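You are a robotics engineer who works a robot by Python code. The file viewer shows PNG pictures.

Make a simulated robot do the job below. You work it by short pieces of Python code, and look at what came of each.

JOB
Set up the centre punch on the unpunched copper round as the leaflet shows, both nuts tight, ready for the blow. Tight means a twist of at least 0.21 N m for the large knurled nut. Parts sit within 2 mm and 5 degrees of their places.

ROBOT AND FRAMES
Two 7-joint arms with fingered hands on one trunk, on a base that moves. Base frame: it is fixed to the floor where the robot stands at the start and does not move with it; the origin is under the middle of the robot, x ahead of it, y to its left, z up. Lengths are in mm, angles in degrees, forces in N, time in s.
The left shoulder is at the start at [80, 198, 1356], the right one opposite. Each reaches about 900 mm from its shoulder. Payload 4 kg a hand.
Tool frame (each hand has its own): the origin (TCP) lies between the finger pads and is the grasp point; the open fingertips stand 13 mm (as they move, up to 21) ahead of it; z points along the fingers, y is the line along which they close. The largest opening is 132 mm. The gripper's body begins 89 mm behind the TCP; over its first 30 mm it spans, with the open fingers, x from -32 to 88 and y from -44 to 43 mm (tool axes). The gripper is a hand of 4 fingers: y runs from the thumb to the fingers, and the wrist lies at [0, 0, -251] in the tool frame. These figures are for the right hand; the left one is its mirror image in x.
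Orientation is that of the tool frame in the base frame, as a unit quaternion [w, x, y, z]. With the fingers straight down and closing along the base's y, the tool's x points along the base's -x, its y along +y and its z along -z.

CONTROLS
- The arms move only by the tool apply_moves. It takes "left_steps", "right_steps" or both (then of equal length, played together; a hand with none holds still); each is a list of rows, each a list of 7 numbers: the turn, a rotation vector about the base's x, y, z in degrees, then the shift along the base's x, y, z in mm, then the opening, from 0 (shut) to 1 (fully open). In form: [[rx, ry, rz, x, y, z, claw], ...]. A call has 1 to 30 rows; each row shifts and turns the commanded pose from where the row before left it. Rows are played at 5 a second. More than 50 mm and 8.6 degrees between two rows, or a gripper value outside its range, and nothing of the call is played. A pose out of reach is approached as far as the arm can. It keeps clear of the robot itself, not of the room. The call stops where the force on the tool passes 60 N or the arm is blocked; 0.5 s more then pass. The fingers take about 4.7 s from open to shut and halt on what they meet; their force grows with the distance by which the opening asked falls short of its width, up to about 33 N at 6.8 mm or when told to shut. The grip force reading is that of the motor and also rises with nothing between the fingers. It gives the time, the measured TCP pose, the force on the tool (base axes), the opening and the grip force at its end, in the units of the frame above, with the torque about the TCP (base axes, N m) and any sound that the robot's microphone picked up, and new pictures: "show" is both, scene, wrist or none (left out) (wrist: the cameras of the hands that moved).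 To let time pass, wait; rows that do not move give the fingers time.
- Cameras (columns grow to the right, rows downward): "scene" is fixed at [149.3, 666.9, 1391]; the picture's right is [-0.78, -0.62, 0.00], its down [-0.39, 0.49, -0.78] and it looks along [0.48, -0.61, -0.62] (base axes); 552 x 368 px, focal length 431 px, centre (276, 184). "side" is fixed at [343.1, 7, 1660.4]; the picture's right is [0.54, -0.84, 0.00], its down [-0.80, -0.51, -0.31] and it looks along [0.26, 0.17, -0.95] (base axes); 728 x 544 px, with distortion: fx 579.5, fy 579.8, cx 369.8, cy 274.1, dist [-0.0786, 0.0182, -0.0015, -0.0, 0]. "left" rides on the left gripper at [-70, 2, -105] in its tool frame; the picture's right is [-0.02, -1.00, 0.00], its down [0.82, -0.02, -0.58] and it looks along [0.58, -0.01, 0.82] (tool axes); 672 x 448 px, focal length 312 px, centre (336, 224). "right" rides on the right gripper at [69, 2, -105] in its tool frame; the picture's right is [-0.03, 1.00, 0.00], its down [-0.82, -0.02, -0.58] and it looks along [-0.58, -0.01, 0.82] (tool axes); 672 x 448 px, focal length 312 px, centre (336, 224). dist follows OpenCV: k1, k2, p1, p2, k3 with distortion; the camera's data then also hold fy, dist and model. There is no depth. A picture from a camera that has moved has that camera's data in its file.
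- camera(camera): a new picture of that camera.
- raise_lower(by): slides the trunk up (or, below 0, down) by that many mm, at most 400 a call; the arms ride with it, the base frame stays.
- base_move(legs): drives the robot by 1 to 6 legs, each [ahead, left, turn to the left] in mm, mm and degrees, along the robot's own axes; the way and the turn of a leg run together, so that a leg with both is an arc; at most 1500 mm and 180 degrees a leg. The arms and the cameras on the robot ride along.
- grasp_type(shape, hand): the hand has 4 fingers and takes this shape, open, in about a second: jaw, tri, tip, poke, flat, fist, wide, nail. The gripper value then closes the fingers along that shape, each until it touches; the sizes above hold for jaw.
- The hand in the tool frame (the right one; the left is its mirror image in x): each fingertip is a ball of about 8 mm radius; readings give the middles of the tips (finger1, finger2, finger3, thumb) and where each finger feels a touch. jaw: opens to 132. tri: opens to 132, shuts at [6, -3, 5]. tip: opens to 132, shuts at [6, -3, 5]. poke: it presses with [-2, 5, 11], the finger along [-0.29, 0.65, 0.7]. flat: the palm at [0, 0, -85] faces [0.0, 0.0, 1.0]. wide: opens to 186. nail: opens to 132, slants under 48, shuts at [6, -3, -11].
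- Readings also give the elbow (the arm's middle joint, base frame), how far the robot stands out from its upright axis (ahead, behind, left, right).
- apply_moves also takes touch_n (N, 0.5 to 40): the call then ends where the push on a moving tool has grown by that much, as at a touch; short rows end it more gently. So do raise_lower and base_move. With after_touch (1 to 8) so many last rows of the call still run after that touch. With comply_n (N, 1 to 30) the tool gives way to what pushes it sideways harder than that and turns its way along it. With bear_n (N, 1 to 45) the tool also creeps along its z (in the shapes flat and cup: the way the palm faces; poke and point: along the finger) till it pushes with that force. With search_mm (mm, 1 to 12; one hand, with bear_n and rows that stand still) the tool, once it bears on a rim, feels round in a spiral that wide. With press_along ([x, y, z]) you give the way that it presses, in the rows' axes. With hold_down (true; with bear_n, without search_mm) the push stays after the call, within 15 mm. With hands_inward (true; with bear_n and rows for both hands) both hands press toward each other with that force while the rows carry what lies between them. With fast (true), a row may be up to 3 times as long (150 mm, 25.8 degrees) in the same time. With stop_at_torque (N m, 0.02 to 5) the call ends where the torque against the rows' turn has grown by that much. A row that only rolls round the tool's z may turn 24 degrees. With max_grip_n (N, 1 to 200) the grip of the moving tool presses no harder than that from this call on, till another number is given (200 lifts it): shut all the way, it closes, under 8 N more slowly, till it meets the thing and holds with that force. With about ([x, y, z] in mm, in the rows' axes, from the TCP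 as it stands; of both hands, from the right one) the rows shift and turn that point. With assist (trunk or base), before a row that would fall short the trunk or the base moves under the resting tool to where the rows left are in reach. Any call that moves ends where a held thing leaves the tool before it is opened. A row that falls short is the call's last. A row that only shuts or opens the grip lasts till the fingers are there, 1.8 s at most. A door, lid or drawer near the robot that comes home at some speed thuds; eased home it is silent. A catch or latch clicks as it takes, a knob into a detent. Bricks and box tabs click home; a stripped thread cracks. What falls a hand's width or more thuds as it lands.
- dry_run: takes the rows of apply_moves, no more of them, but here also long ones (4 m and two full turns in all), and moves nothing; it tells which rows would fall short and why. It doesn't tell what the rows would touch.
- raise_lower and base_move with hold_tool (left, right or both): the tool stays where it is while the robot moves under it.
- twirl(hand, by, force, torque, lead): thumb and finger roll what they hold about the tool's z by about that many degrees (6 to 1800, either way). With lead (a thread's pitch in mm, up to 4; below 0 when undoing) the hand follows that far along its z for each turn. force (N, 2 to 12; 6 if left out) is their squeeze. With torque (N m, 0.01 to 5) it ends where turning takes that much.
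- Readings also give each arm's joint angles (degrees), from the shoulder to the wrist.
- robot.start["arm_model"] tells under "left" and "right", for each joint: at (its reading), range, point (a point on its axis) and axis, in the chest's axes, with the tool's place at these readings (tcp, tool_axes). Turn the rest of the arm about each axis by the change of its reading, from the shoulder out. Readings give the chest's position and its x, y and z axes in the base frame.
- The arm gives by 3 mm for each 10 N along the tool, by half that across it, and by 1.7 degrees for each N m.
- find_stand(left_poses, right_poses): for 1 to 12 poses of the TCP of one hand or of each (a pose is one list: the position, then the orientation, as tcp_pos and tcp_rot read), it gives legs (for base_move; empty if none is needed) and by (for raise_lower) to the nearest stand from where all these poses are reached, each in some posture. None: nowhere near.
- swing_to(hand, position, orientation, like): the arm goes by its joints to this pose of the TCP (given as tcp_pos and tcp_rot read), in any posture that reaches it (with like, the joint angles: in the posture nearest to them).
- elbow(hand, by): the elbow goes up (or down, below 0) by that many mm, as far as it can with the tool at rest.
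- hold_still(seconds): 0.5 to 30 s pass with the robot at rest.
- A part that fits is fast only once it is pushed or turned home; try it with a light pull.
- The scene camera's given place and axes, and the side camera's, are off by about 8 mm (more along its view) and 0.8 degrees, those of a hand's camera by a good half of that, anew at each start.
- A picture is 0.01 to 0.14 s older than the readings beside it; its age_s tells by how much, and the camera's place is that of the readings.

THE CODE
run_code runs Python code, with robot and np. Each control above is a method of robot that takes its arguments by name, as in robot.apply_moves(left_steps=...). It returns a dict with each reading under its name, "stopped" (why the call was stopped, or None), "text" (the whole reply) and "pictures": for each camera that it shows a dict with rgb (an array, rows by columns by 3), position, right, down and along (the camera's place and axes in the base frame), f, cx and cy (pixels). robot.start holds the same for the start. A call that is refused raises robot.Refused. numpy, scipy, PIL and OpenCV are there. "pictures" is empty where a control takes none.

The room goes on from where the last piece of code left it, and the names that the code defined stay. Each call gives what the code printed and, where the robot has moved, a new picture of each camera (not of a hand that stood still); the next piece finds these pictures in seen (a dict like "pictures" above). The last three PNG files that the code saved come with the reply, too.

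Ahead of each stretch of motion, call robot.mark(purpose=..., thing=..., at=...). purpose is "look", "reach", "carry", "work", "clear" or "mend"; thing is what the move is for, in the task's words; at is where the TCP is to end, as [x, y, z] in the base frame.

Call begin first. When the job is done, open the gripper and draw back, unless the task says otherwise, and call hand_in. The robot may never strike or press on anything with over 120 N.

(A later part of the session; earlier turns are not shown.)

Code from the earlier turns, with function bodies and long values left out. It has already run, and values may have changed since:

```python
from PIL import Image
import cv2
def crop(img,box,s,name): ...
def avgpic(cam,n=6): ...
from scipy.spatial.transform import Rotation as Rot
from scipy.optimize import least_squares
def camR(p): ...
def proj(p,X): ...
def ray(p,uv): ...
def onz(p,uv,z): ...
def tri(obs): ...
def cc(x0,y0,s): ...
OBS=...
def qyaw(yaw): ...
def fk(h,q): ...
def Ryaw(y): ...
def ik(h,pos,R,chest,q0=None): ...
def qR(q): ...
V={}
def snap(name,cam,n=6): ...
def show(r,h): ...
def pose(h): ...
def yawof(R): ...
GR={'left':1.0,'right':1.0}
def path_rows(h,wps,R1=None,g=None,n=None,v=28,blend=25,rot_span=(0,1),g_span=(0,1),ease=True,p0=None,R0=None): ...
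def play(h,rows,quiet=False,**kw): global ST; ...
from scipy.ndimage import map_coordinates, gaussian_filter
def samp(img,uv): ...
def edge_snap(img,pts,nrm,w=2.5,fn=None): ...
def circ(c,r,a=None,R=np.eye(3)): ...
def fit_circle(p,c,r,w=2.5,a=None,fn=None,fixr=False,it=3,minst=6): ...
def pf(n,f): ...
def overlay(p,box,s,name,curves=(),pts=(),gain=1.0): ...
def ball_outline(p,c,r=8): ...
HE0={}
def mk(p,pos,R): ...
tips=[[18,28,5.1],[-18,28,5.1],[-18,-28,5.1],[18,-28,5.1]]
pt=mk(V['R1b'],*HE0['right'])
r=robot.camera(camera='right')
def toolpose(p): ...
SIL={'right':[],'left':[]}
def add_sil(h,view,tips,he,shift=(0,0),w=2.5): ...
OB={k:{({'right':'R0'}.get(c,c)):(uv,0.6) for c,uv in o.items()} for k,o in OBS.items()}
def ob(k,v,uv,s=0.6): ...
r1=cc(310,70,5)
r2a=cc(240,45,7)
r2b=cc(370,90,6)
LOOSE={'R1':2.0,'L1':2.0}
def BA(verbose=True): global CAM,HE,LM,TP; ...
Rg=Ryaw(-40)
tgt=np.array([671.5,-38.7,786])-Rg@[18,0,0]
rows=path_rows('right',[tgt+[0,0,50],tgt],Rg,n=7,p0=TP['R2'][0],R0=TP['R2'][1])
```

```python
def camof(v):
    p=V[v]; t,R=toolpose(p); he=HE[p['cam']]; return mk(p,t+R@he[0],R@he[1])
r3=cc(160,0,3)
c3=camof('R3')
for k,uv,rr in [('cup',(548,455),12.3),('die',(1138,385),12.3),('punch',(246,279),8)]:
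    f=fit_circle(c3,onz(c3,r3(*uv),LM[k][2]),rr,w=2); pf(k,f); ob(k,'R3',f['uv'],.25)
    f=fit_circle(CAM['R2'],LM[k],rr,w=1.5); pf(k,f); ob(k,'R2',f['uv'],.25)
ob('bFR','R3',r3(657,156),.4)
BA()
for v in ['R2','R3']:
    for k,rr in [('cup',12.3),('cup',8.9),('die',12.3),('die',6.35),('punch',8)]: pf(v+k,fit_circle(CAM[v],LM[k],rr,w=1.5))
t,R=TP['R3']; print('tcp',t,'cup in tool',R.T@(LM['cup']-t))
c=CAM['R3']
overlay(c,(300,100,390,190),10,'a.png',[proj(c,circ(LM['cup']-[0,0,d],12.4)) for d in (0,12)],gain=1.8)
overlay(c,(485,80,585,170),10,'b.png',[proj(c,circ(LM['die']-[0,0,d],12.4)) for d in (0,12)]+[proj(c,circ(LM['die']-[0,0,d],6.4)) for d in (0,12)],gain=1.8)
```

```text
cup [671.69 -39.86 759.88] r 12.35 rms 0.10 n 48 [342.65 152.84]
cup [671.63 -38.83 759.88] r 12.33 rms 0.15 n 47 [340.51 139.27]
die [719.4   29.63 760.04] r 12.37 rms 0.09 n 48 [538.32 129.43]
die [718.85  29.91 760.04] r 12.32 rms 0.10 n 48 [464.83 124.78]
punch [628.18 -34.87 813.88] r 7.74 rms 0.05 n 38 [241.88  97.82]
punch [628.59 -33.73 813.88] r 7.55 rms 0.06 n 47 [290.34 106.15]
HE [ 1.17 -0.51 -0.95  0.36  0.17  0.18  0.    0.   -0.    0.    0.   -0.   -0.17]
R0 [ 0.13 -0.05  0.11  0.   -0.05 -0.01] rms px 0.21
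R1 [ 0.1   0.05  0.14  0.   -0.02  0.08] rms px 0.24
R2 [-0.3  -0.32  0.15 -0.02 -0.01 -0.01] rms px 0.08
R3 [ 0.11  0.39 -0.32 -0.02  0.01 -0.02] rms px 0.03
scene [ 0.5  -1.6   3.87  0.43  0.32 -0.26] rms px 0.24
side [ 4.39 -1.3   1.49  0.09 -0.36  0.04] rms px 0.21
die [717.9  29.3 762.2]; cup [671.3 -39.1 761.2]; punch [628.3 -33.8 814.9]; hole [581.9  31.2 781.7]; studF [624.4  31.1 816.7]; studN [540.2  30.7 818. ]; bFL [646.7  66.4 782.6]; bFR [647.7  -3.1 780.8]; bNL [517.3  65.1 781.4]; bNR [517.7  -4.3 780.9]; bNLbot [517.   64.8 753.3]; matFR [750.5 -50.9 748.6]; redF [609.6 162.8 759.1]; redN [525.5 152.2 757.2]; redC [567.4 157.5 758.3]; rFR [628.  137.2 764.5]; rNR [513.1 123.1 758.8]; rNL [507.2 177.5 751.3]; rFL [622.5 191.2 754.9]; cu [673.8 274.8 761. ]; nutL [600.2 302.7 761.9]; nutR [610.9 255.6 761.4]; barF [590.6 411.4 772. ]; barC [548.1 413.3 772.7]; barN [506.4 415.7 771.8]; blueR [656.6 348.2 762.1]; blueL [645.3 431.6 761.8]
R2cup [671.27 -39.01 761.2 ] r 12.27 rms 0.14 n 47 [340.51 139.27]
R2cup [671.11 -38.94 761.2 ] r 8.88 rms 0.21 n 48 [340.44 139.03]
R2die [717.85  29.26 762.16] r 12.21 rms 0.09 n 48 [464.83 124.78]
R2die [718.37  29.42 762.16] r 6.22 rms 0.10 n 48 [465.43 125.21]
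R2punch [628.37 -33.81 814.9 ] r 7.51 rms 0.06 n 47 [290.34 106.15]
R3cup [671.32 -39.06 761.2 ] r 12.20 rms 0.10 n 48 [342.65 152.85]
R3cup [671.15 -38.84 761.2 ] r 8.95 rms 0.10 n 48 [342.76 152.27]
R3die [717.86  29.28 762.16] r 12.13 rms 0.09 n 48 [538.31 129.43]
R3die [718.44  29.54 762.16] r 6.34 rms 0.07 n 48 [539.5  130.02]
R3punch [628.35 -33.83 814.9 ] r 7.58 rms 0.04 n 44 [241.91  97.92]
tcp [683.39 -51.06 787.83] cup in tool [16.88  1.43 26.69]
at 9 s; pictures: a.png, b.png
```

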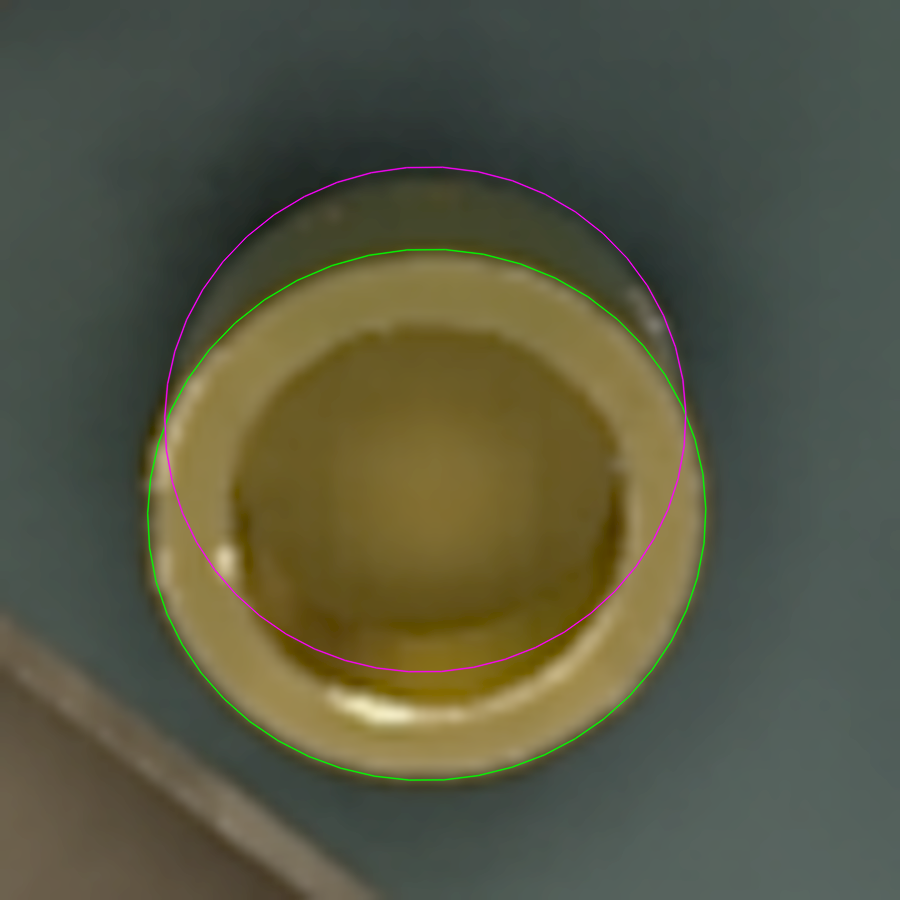

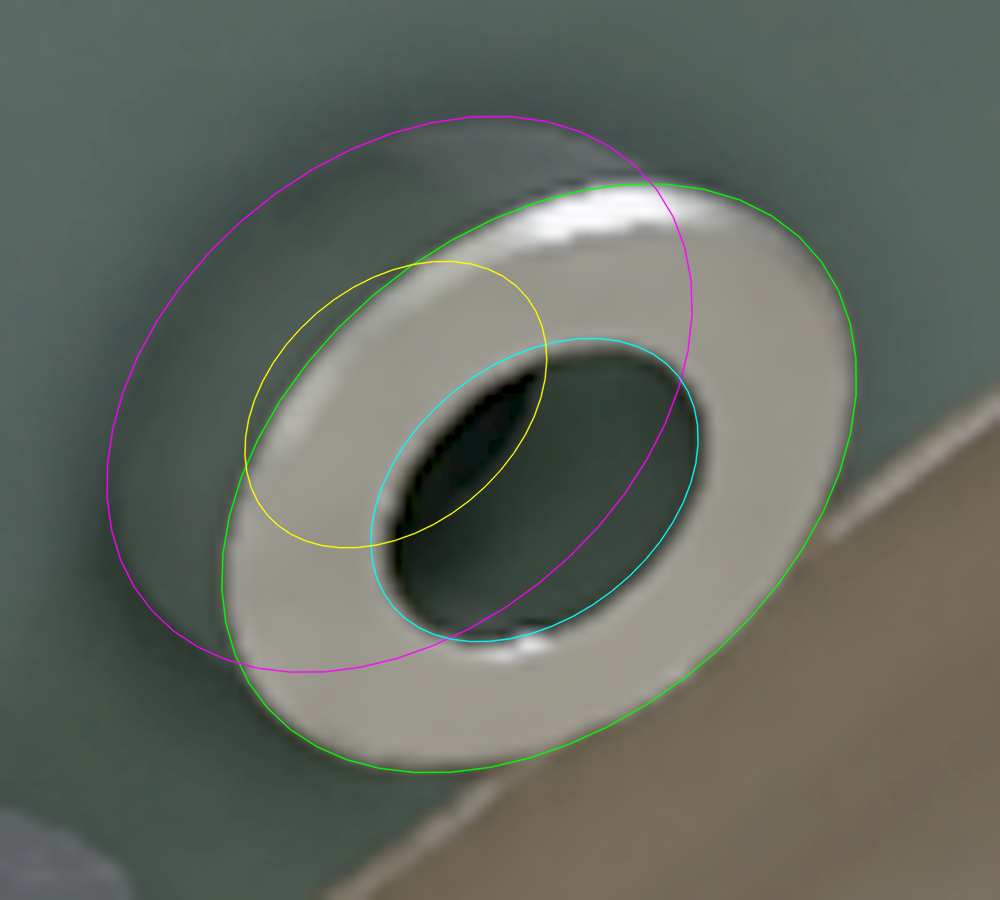

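```python
def lin(h,d,n,g=None,rv=(0,0,0),ease=True):
    w=np.ones(n)
    if ease and n>2: w[0]=.6; w[-1]=.45
    w/=w.sum(); g0=GR[h]; g1=g0 if g is None else g
    return [[float(x) for x in np.r_[np.array(rv)*w[i],np.array(d)*w[i],g0+(g1-g0)*(i+1)/n]] for i in range(n)]
t,R=TP['R3']
d=LM['cup']-[0,0,1.5]-(t+R@[18,0,5.1]); print(d)
play('right',lin('right',d,4,g=32/132),touch_n=4); snap('R4','right',8)
c=camof('R4')
overlay(c,(270,120,420,220),8,'a.png',[proj(c,circ(LM['cup'],12.2))],gain=1.5)
def circ3d(p,f,r):
    # place of a level circle of known radius from a fit at an assumed height
    return p['position']+(f['c']-p['position'])*r/f['r']
f=fit_circle(c,LM['cup'],12.2,w=4); pf('cup',f); t,R=toolpose(V['R4']); print(t,R.T@(circ3d(c,f,12.2)-t),R.T@(f['c']-t))
```

```text
[  1.66   0.35 -23.1 ]
stopped None
  clock: 10.3
  right_tcp_pos: [685.3, -52.6, 765.5]
  right_tcp_rot: [-0.002, 0.345, 0.939, 0.0]
  right_ft_force: [0.6, 0.4, 0.7]
  right_torque: [0.01, -0.01, 0.01]
  right_gripper_width: 31.6
  right_grasp_force: 0.0
  right_fingertips: [[17.6, 23.6, 4.5], [-18.4, 24.3, 4.4], [-18.1, -24.2, 4.7], [17.8, -23.3, 5.5]]
  right_joint angles: [-10.5, 14.5, 18.5, 53.5, 147.0, 104.9, 107.8]
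  right joints allow a turn about the tool's z of: [60.0, -280.0]
  chest position: [149.9, 61.0, 1356.1]
cup [671.77 -40.62 761.2 ] r 12.34 rms 0.10 n 48 [339.86 171.16]
[685.82 -52.77 765.66] [19.15  0.19  3.3 ] [18.55  0.18  4.55]
at 10 s; pictures: scene, right, side, a.png
```

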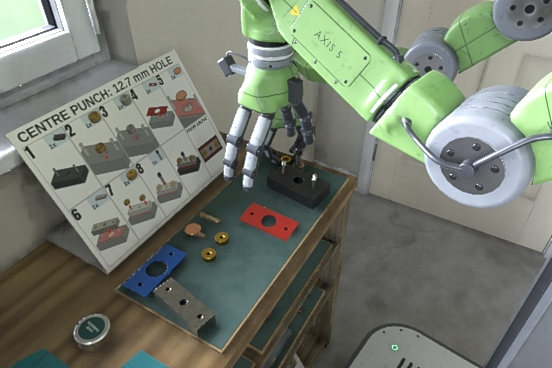

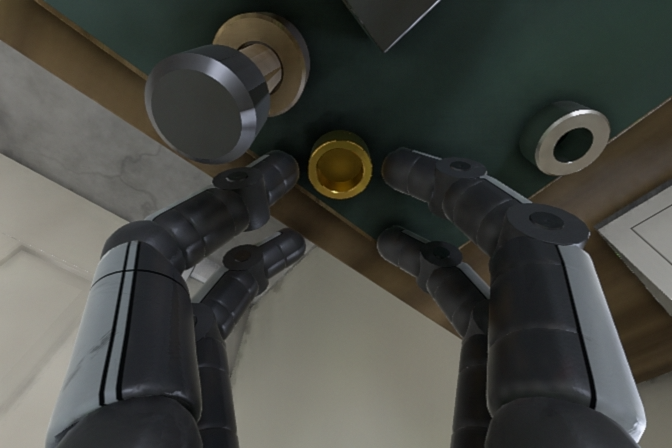

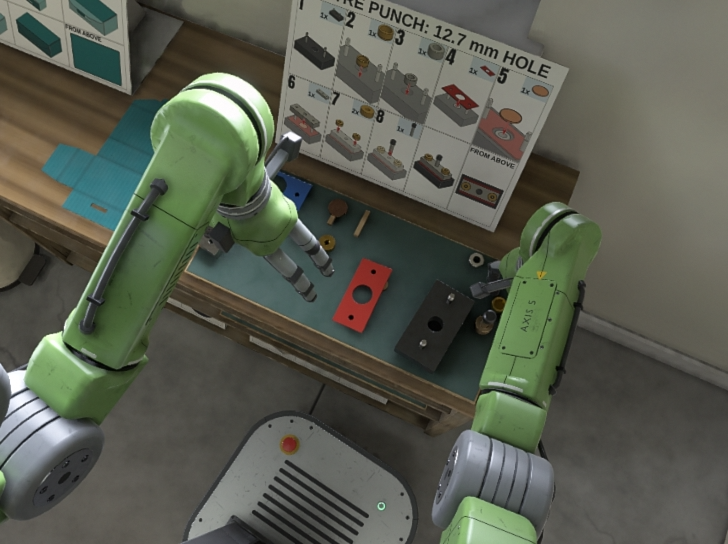

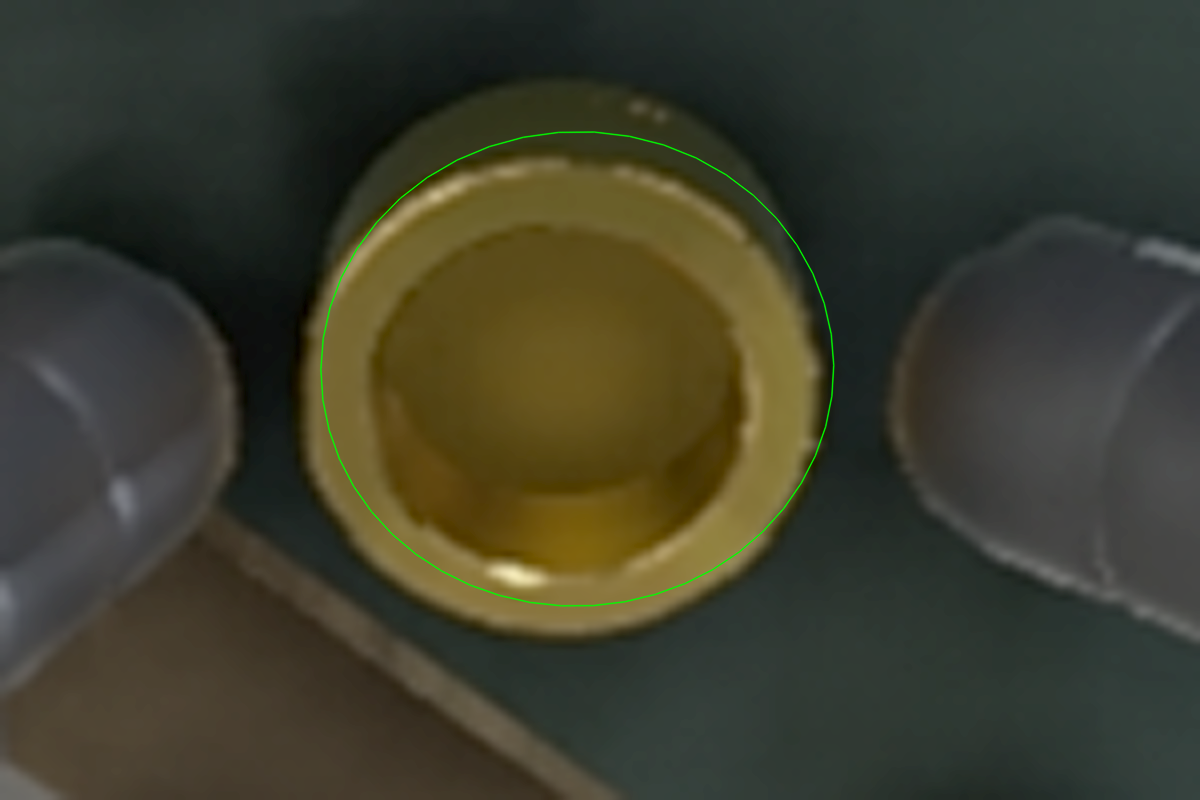

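```python
g=19/132
play('right',[[0,0,0,0,0,0,g]]*2,max_grip_n=10); snap('R5','right',8)
c=camof('R5'); f=fit_circle(c,LM['cup'],12.2,w=4); pf('cup',f); t,R=toolpose(V['R5']); print(t,R.T@(circ3d(c,f,12.2)-t),R.T@(f['c']-t))
overlay(c,(250,120,440,280),6,'a.png',[],gain=1.5)
```

```text
stopped None
  clock: 11.8
  right_tcp_pos: [685.3, -52.5, 765.6]
  right_tcp_rot: [-0.002, 0.345, 0.939, 0.0]
  right_ft_force: [0.4, -0.2, 0.9]
  right_mean force: [-0.08, 0.17, -0.09]
  right_torque: [-0.02, 0.02, -0.01]
  right_gripper_width: 18.2
  right_grasp_force: 2.2
  right_fingertips: [[17.8, 18.7, 5.3], [-17.9, 10.5, 3.6], [-18.1, -11.2, 3.1], [17.9, -16.5, 5.6]]
  right_touch: [[18.4, 11.7, 4.7], -, -, [18.5, -11.0, 5.3]]
  right_joint angles: [-10.6, 14.5, 18.5, 53.5, 147.0, 104.9, 107.8]
  right joints allow a turn about the tool's z of: [60.0, -280.0]
  chest position: [149.8, 61.0, 1356.1]
cup [672.22 -40.21 761.2 ] r 12.27 rms 0.16 n 41 [341.32 171.24]
[685.82 -52.72 765.79] [18.76  0.74  4.01] [18.45  0.74  4.66]
at 12 s; pictures: scene, right, side, a.png
```

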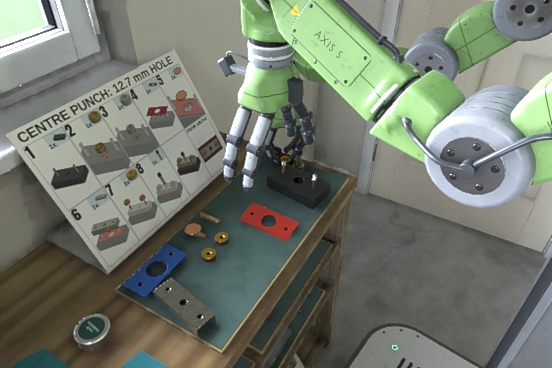

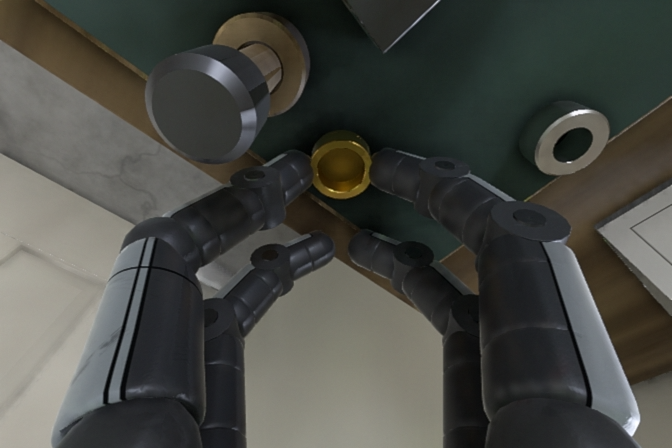

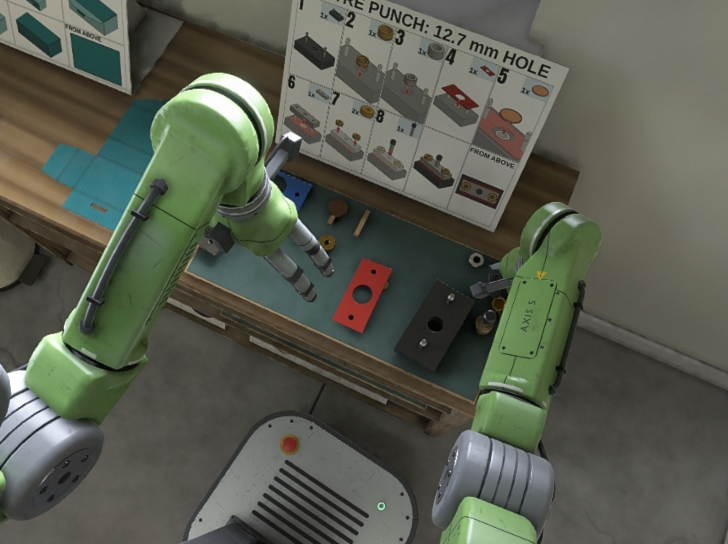

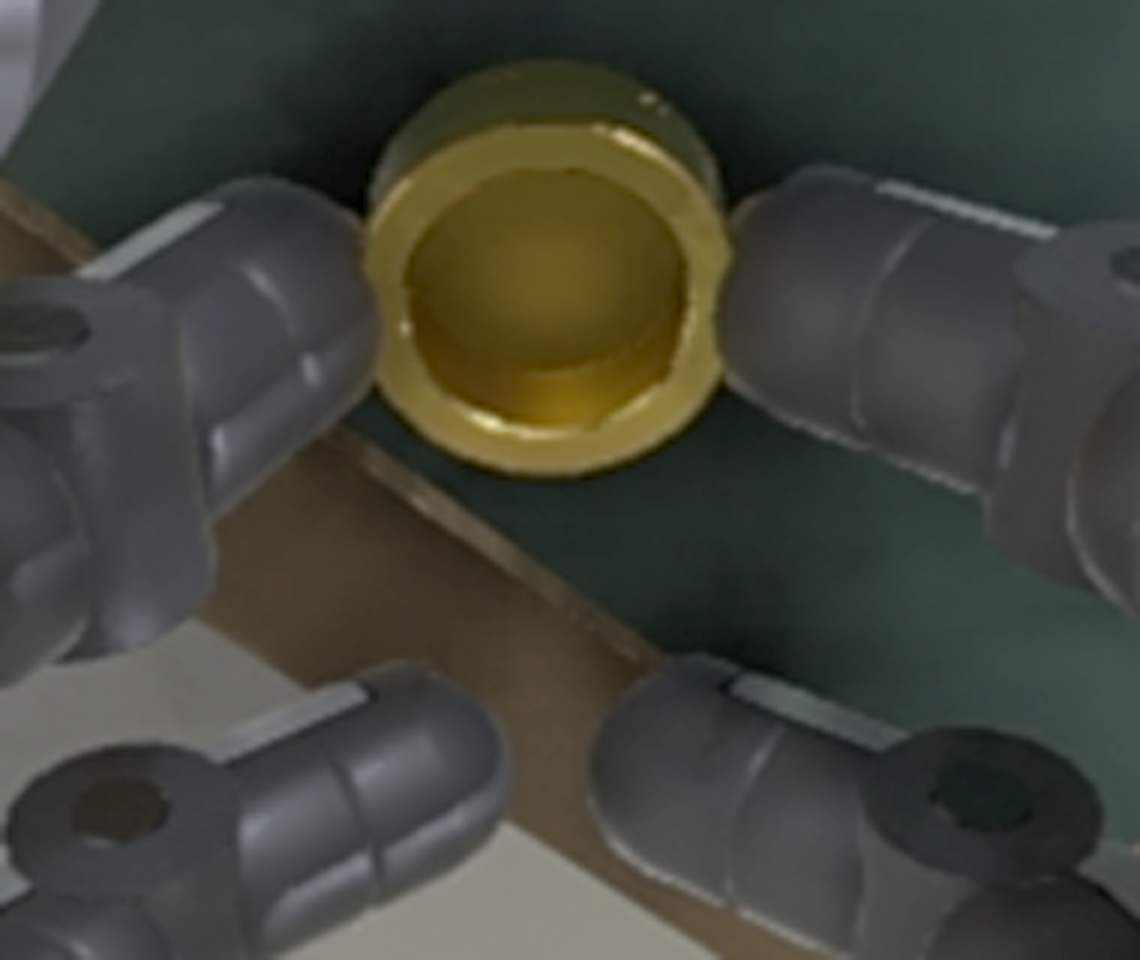

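```python
he=HE['right']; pa=mk(V['R2'],*he); pb=mk(V['R2'],he[0]+[36,0,0],he[1])
print('distal joint face',tri([(pa,np.array([225,177.6])),(pb,np.array([234.4,257]))]),tri([(pa,r2b(607,459)),(pb,r2b(482,978))]))
c=CAM['R1']
overlay(c,(390,105,440,230),8,'a.png',[proj(c,circ(LM[k]-[0,0,d],4.5)) for k in('studF','studN') for d in (0,12,36)],gain=1.5)
play('right',[[0,0,0,0,0,0,13/132]]*2,max_grip_n=10); snap('R5','right',8)
c=camof('R5'); f=fit_circle(c,LM['cup'],12.2,w=4); pf('cup',f); t,R=toolpose(V['R5']); print(t,R.T@(circ3d(c,f,12.2)-t),R.T@(f['c']-t))
overlay(c,(250,120,440,280),6,'b.png',[],gain=1.5)
```

```text
distal joint face (array([ 22.55, -42.11,  -7.11]), [array([-6.4,  0.4]), array([ 5.4, -0.7])]) (array([ 27.52,  42.07, -13.04]), [array([-0.1, -0. ]), array([0.1, 0. ])])
stopped None
  clock: 12.5
  right_tcp_pos: [685.3, -52.6, 765.5]
  right_tcp_rot: [-0.002, 0.345, 0.939, 0.0]
  right_ft_force: [0.0, -0.2, -0.7]
  right_mean force: [-0.27, -0.27, 0.03]
  right_torque: [-0.01, 0.0, 0.01]
  right_gripper_width: 17.0
  right_grasp_force: 10.2
  right_fingertips: [[17.8, 18.7, 5.3], [-17.6, 6.2, 0.3], [-18.2, -5.9, -0.2], [17.7, -15.9, 4.4]]
  right_touch: [[18.5, 13.5, 5.1], -, -, [17.9, -11.0, 5.3]]
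  right_joint angles: [-10.6, 14.5, 18.5, 53.5, 147.0, 104.9, 107.8]
  right joints allow a turn about the tool's z of: [60.0, -280.0]
  chest position: [149.9, 61.0, 1356.0]
cup [672.41 -40.01 761.2 ] r 12.41 rms 0.13 n 37 [342.17 171.31]
[685.81 -52.78 765.68] [19.35  1.06  2.71] [18.46  1.06  4.56]
at 13 s; pictures: scene, side, a.png, b.png
```

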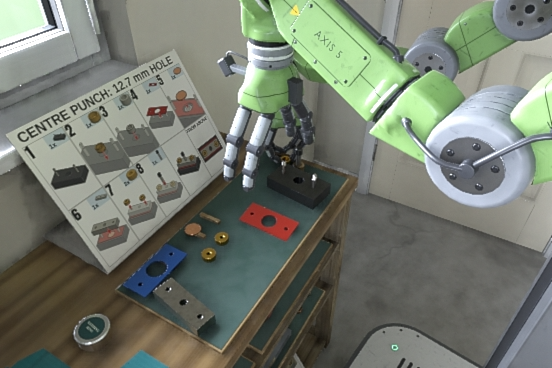

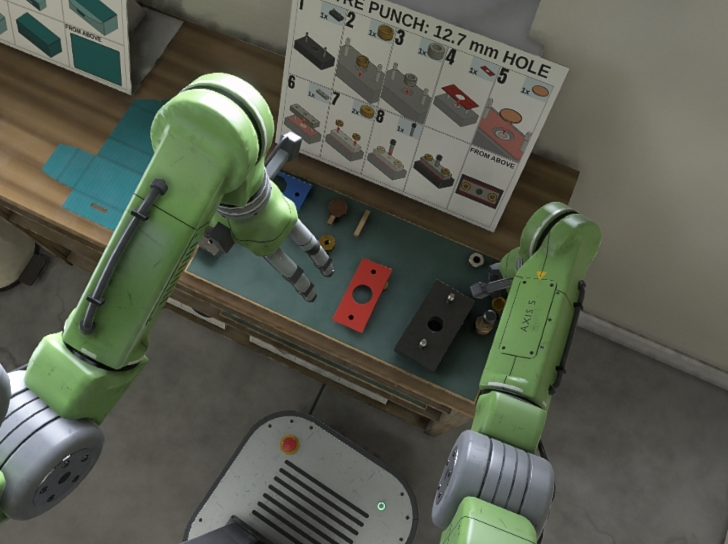

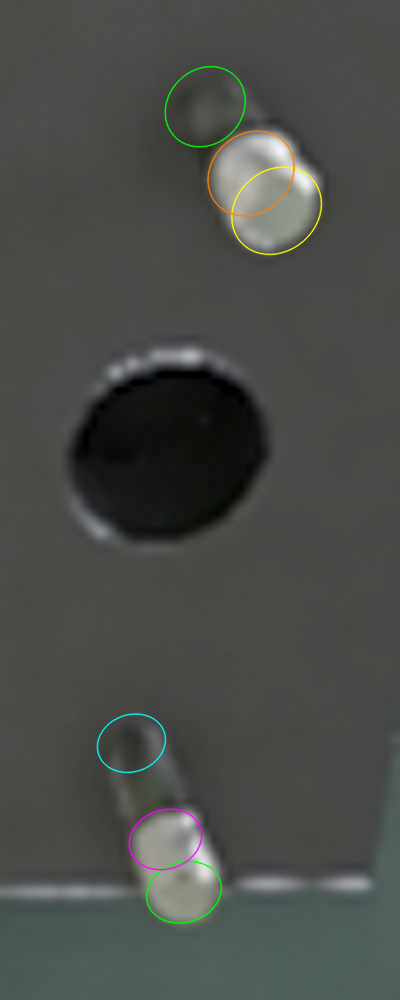

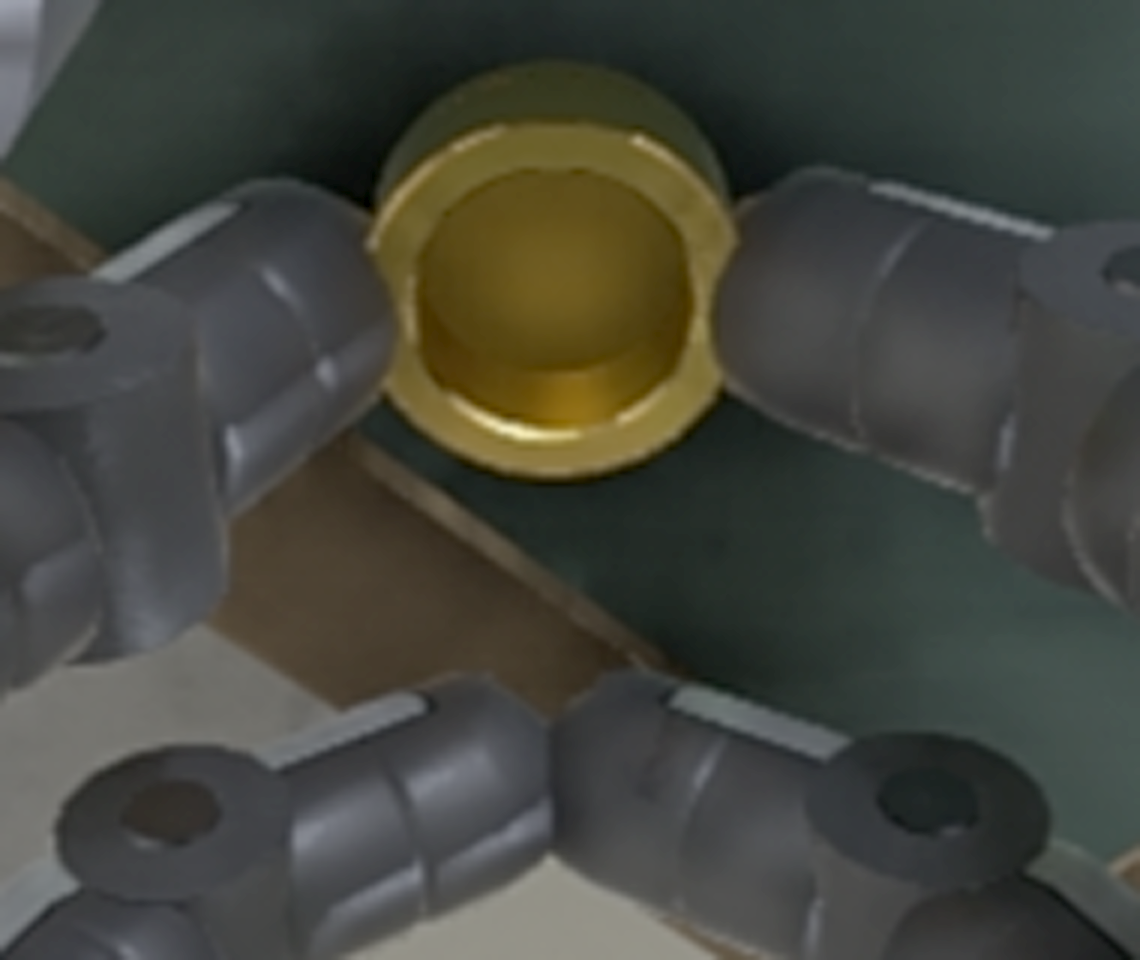

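```python
Rg=Ryaw(-64); held=np.array([18.7,1.06,0]); tgt=np.array([582.3,31.0,838])-Rg@held
robot.mark(purpose='carry',thing='brass cup',at=[float(tgt[0]),float(tgt[1]),795])
p0,R0=toolpose(V['R5'])
rows=path_rows('right',[p0+[0,0,88],tgt+[0,0,14],tgt],Rg,n=14,rot_span=(.3,.95),p0=p0,R0=R0,blend=22)
play('right',rows); snap('R6','right',8)
crop(V['R6']['rgb'],(220,40,470,260),5,'a.png')
```

```text
stopped None
  clock: 15.7
  right_tcp_pos: [589.2, 14.9, 835.8]
  right_tcp_rot: [0.005, 0.53, 0.848, -0.002]
  right_ft_force: [-0.3, 0.8, 0.0]
  right_torque: [0.0, 0.02, 0.0]
  right_gripper_width: 16.7
  right_grasp_force: 9.6
  right_fingertips: [[17.8, 18.7, 5.3], [-17.6, 6.2, 0.3], [-18.2, -5.9, -0.2], [17.7, -15.9, 4.4]]
  right_touch: [[17.7, 12.7, 5.0], -, -, [17.4, -11.0, 4.5]]
  right_joint angles: [-23.1, -6.4, 31.7, 78.0, 132.7, 129.7, 130.2]
  right joints allow a turn about the tool's z of: [40.0, -310.0]
  chest position: [149.5, 61.1, 1356.0]
at 16 s; pictures: scene, right, side, a.png
```

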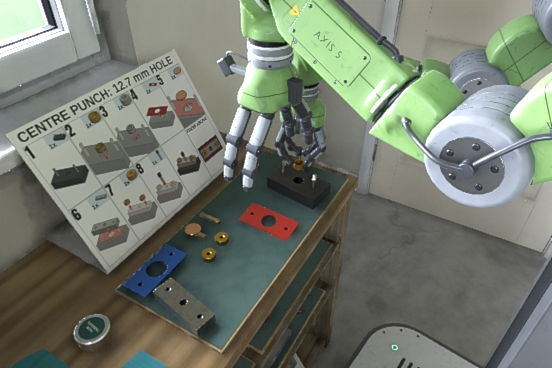

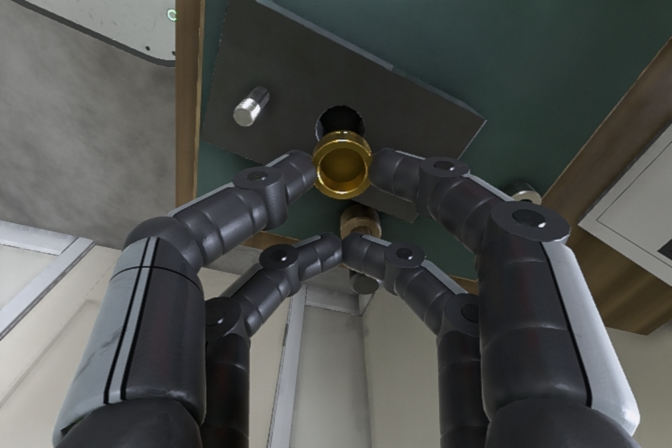

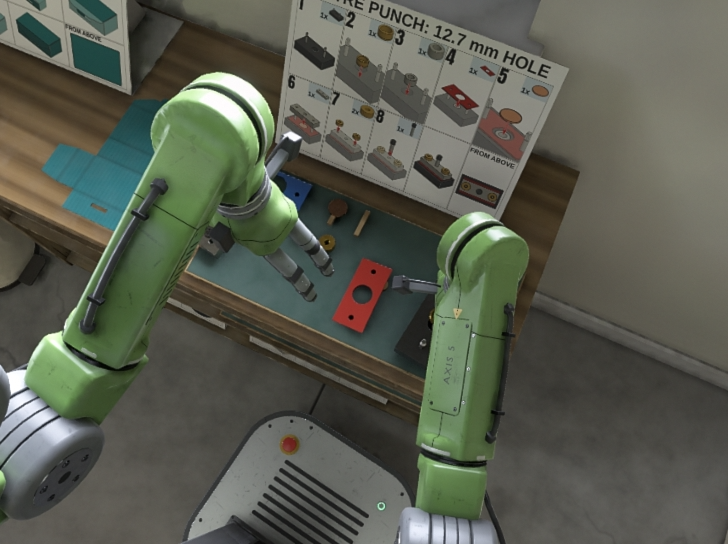

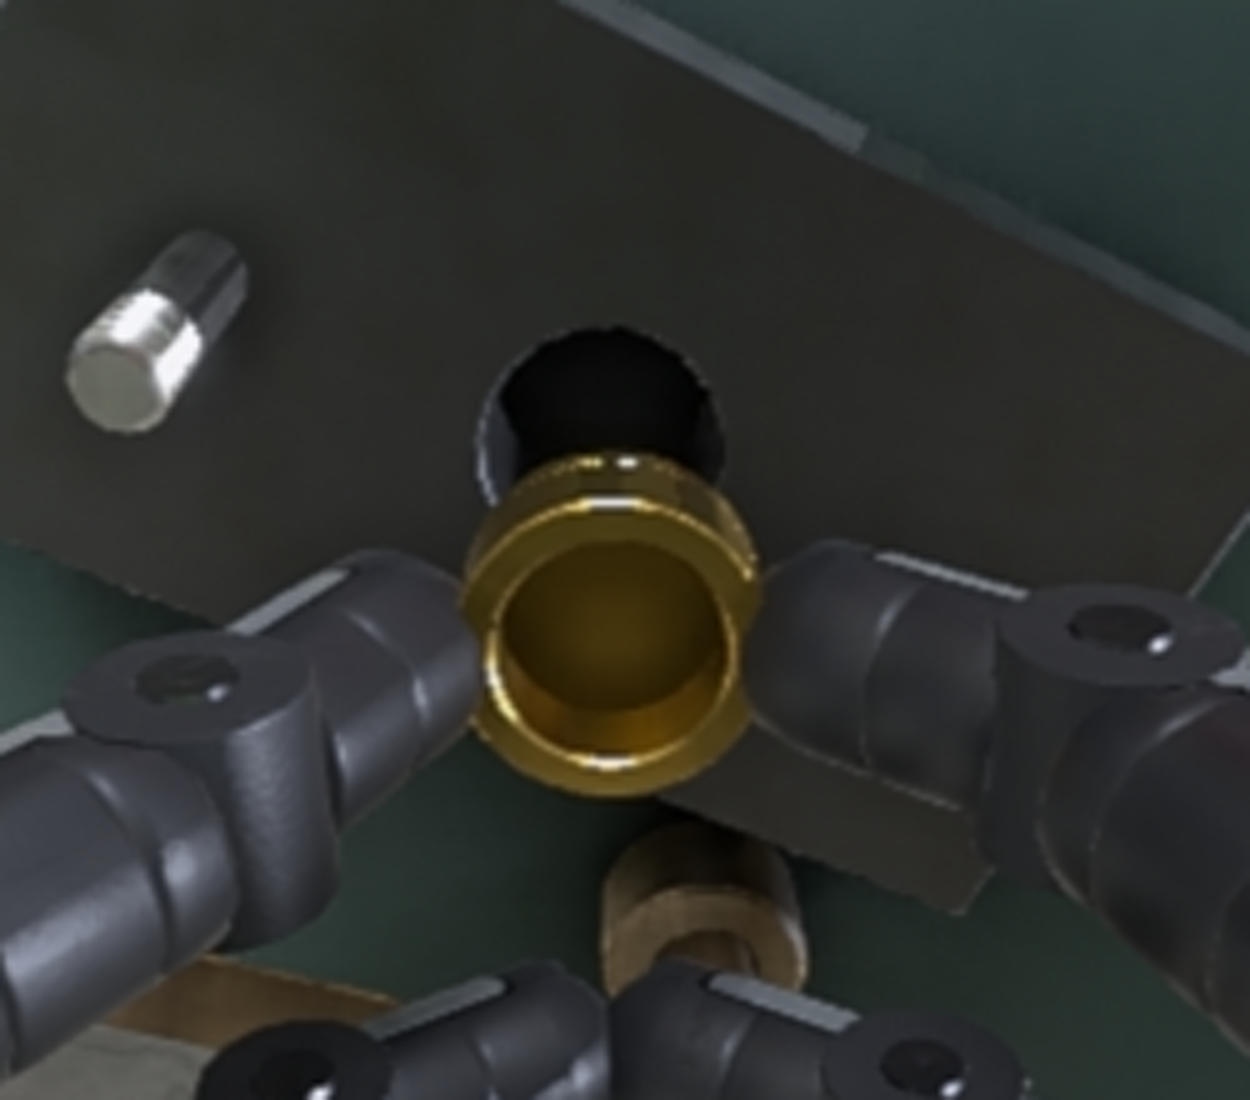

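```python
r6=cc(220,40,5); c=camof('R6')
f=fit_circle(c,LM['hole'],12.7,w=3,a=np.arange(116-115,116+115,5)); pf('hole',f)
ob('hole','R6',f['uv'],.3); ob('studN','R6',r6(113,388),.4); ob('bFR','R6',r6(962,916),.4)
for v in ['R0','R1','scene','side']: OB['hole'][v]=(OB['hole'][v][0],.9)
overlay(c,(300,90,385,205),9,'a.png',[proj(c,circ(f['c'],f['r']))],f['e'],gain=1.6)
overlay(c,(185,0,505,235),4,'b.png',[proj(c,[LM[k] for k in('bFL','bFR','bNR','bNL')])],gain=1.8)
```

```text
hole [582.34  30.12 781.72] r 12.62 rms 0.24 n 43 [339.93 131.3 ]
at 16 s; pictures: a.png, b.png
```

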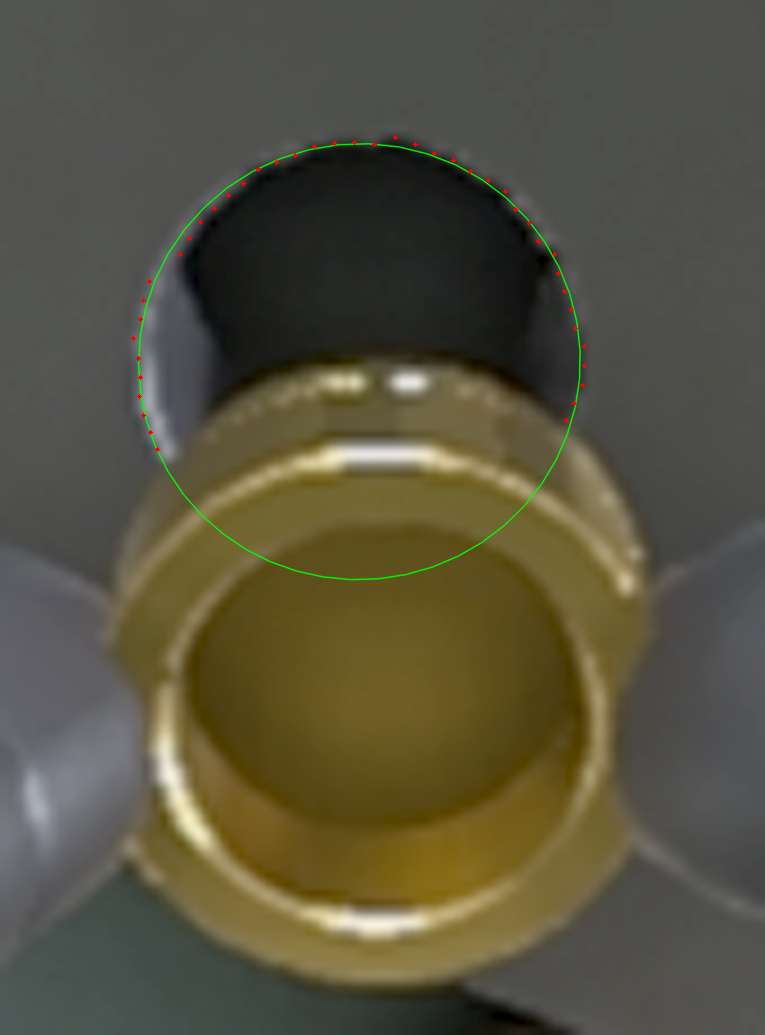

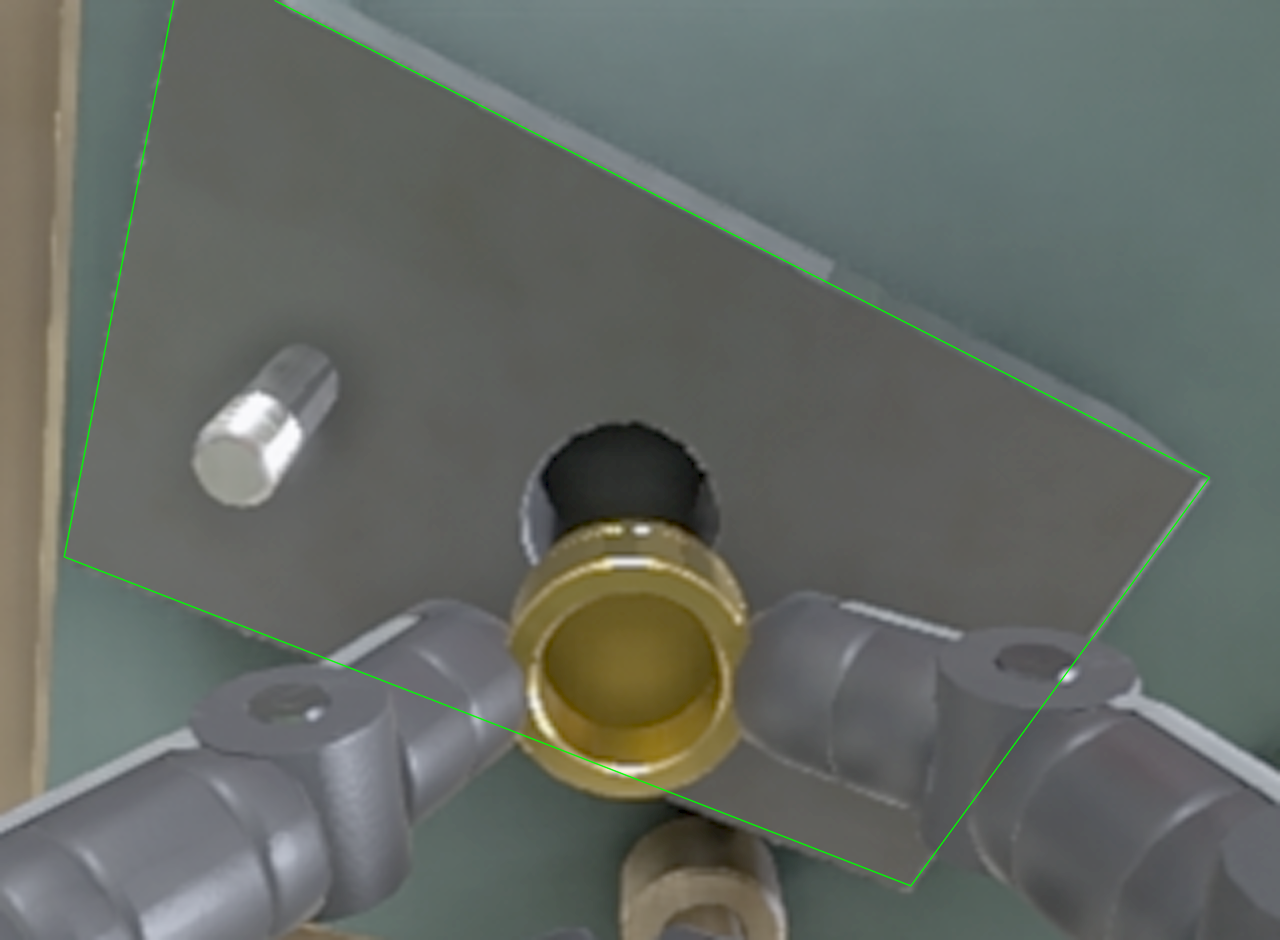

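```python
r6b=cc(185,0,4); ob('bFL','R6',r6b(1209,479),.4); ob('bNR','R6',r6b(65,557),.4)
OB['hole']['R6']=(np.array([339.8,131.3]),.3)
BA()
t,R=TP['R6']; cupb=t+R@[18.7,1.06,15.8]; print('cup bottom',cupb,'tilt',np.degrees(Rot.from_matrix(R@Ryaw(-64).T).as_rotvec()))
for k in('studF','studN'): print(k,R.T@(LM[k]-t))
d=LM['hole']+[0,0,5]-cupb; print(d)
play('right',lin('right',d,6),touch_n=3); snap('R7','right',8)
c=camof('R7'); overlay(c,(140,0,540,280),3,'b.png',[proj(c,[LM[k] for k in('bFL','bFR','bNR','bNL')]),proj(c,circ(LM['hole'],12.7))],gain=1.8)
```

```text
HE [ 1.19 -0.54 -0.94  0.36  0.16  0.17  0.    0.   -0.   -0.    0.    0.   -0.17]
R0 [ 0.17 -0.07  0.16  0.   -0.07 -0.01] rms px 0.25
R1 [ 0.19  0.09  0.22 -0.   -0.02  0.05] rms px 0.29
R2 [-0.34 -0.46  0.12 -0.03 -0.01 -0.01] rms px 0.08
R3 [ 0.05  0.27 -0.22 -0.02  0.01 -0.01] rms px 0.03
R6 [ 0.02  0.2  -0.14  0.01  0.01  0.02] rms px 0.07
scene [ 1.04 -1.51  2.83  0.41  0.26 -0.32] rms px 0.24
side [ 4.94 -1.12  1.23  0.09 -0.33 -0.01] rms px 0.22
die [717.6  29.1 762.6]; cup [671.2 -39.1 761.6]; punch [628.3 -33.8 815.2]; hole [582.1  30.7 782.6]; studF [624.4  31.1 817. ]; studN [540.3  30.8 817.8]; bFL [646.6  66.4 782.7]; bFR [647.4  -3.3 782. ]; bNL [517.5  65.1 781.5]; bNR [517.8  -4.1 780.8]; bNLbot [517.2  64.9 753.5]; matFR [750.2 -50.9 749.2]; redF [609.7 162.7 759.4]; redN [525.7 152.2 757.4]; redC [567.6 157.4 758.5]; rFR [628.1 137.1 764.8]; rNR [513.3 123.1 759. ]; rNL [507.4 177.5 751.4]; rFL [622.7 191.  755.2]; cu [673.9 274.5 761.4]; nutL [600.5 302.5 762.1]; nutR [611.1 255.4 761.7]; barF [590.9 411.1 772.2]; barC [548.5 413.1 772.9]; barN [506.8 415.5 772. ]; blueR [656.8 347.9 762.4]; blueL [645.6 431.2 762.2]
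cup bottom [582.28  31.96 819.48] tilt [-0.4  -0.36  0.03]
studF [-0.55 38.53 18.59]
studN [ 36.09 -37.12  17.23]
[ -0.18  -1.31 -31.83]
stopped None
  clock: 17.6
  right_tcp_pos: [589.5, 13.2, 805.5]
  right_tcp_rot: [0.004, 0.529, 0.848, -0.001]
  right_ft_force: [-0.6, -0.9, -0.4]
  right_torque: [-0.02, 0.01, -0.03]
  right_gripper_width: 16.7
  right_grasp_force: 10.1
  right_fingertips: [[17.8, 18.7, 5.3], [-17.6, 6.2, 0.3], [-18.2, -5.9, -0.2], [17.7, -15.9, 4.4]]
  right_touch: [[17.3, 12.9, 4.9], -, -, [18.4, -10.8, 5.1]]
  right_joint angles: [-23.0, -4.6, 26.9, 76.5, 137.4, 122.2, 134.7]
  right joints allow a turn about the tool's z of: [40.0, -310.0]
  chest position: [149.2, 61.1, 1356.0]
at 18 s; pictures: scene, right, side, b.png
```

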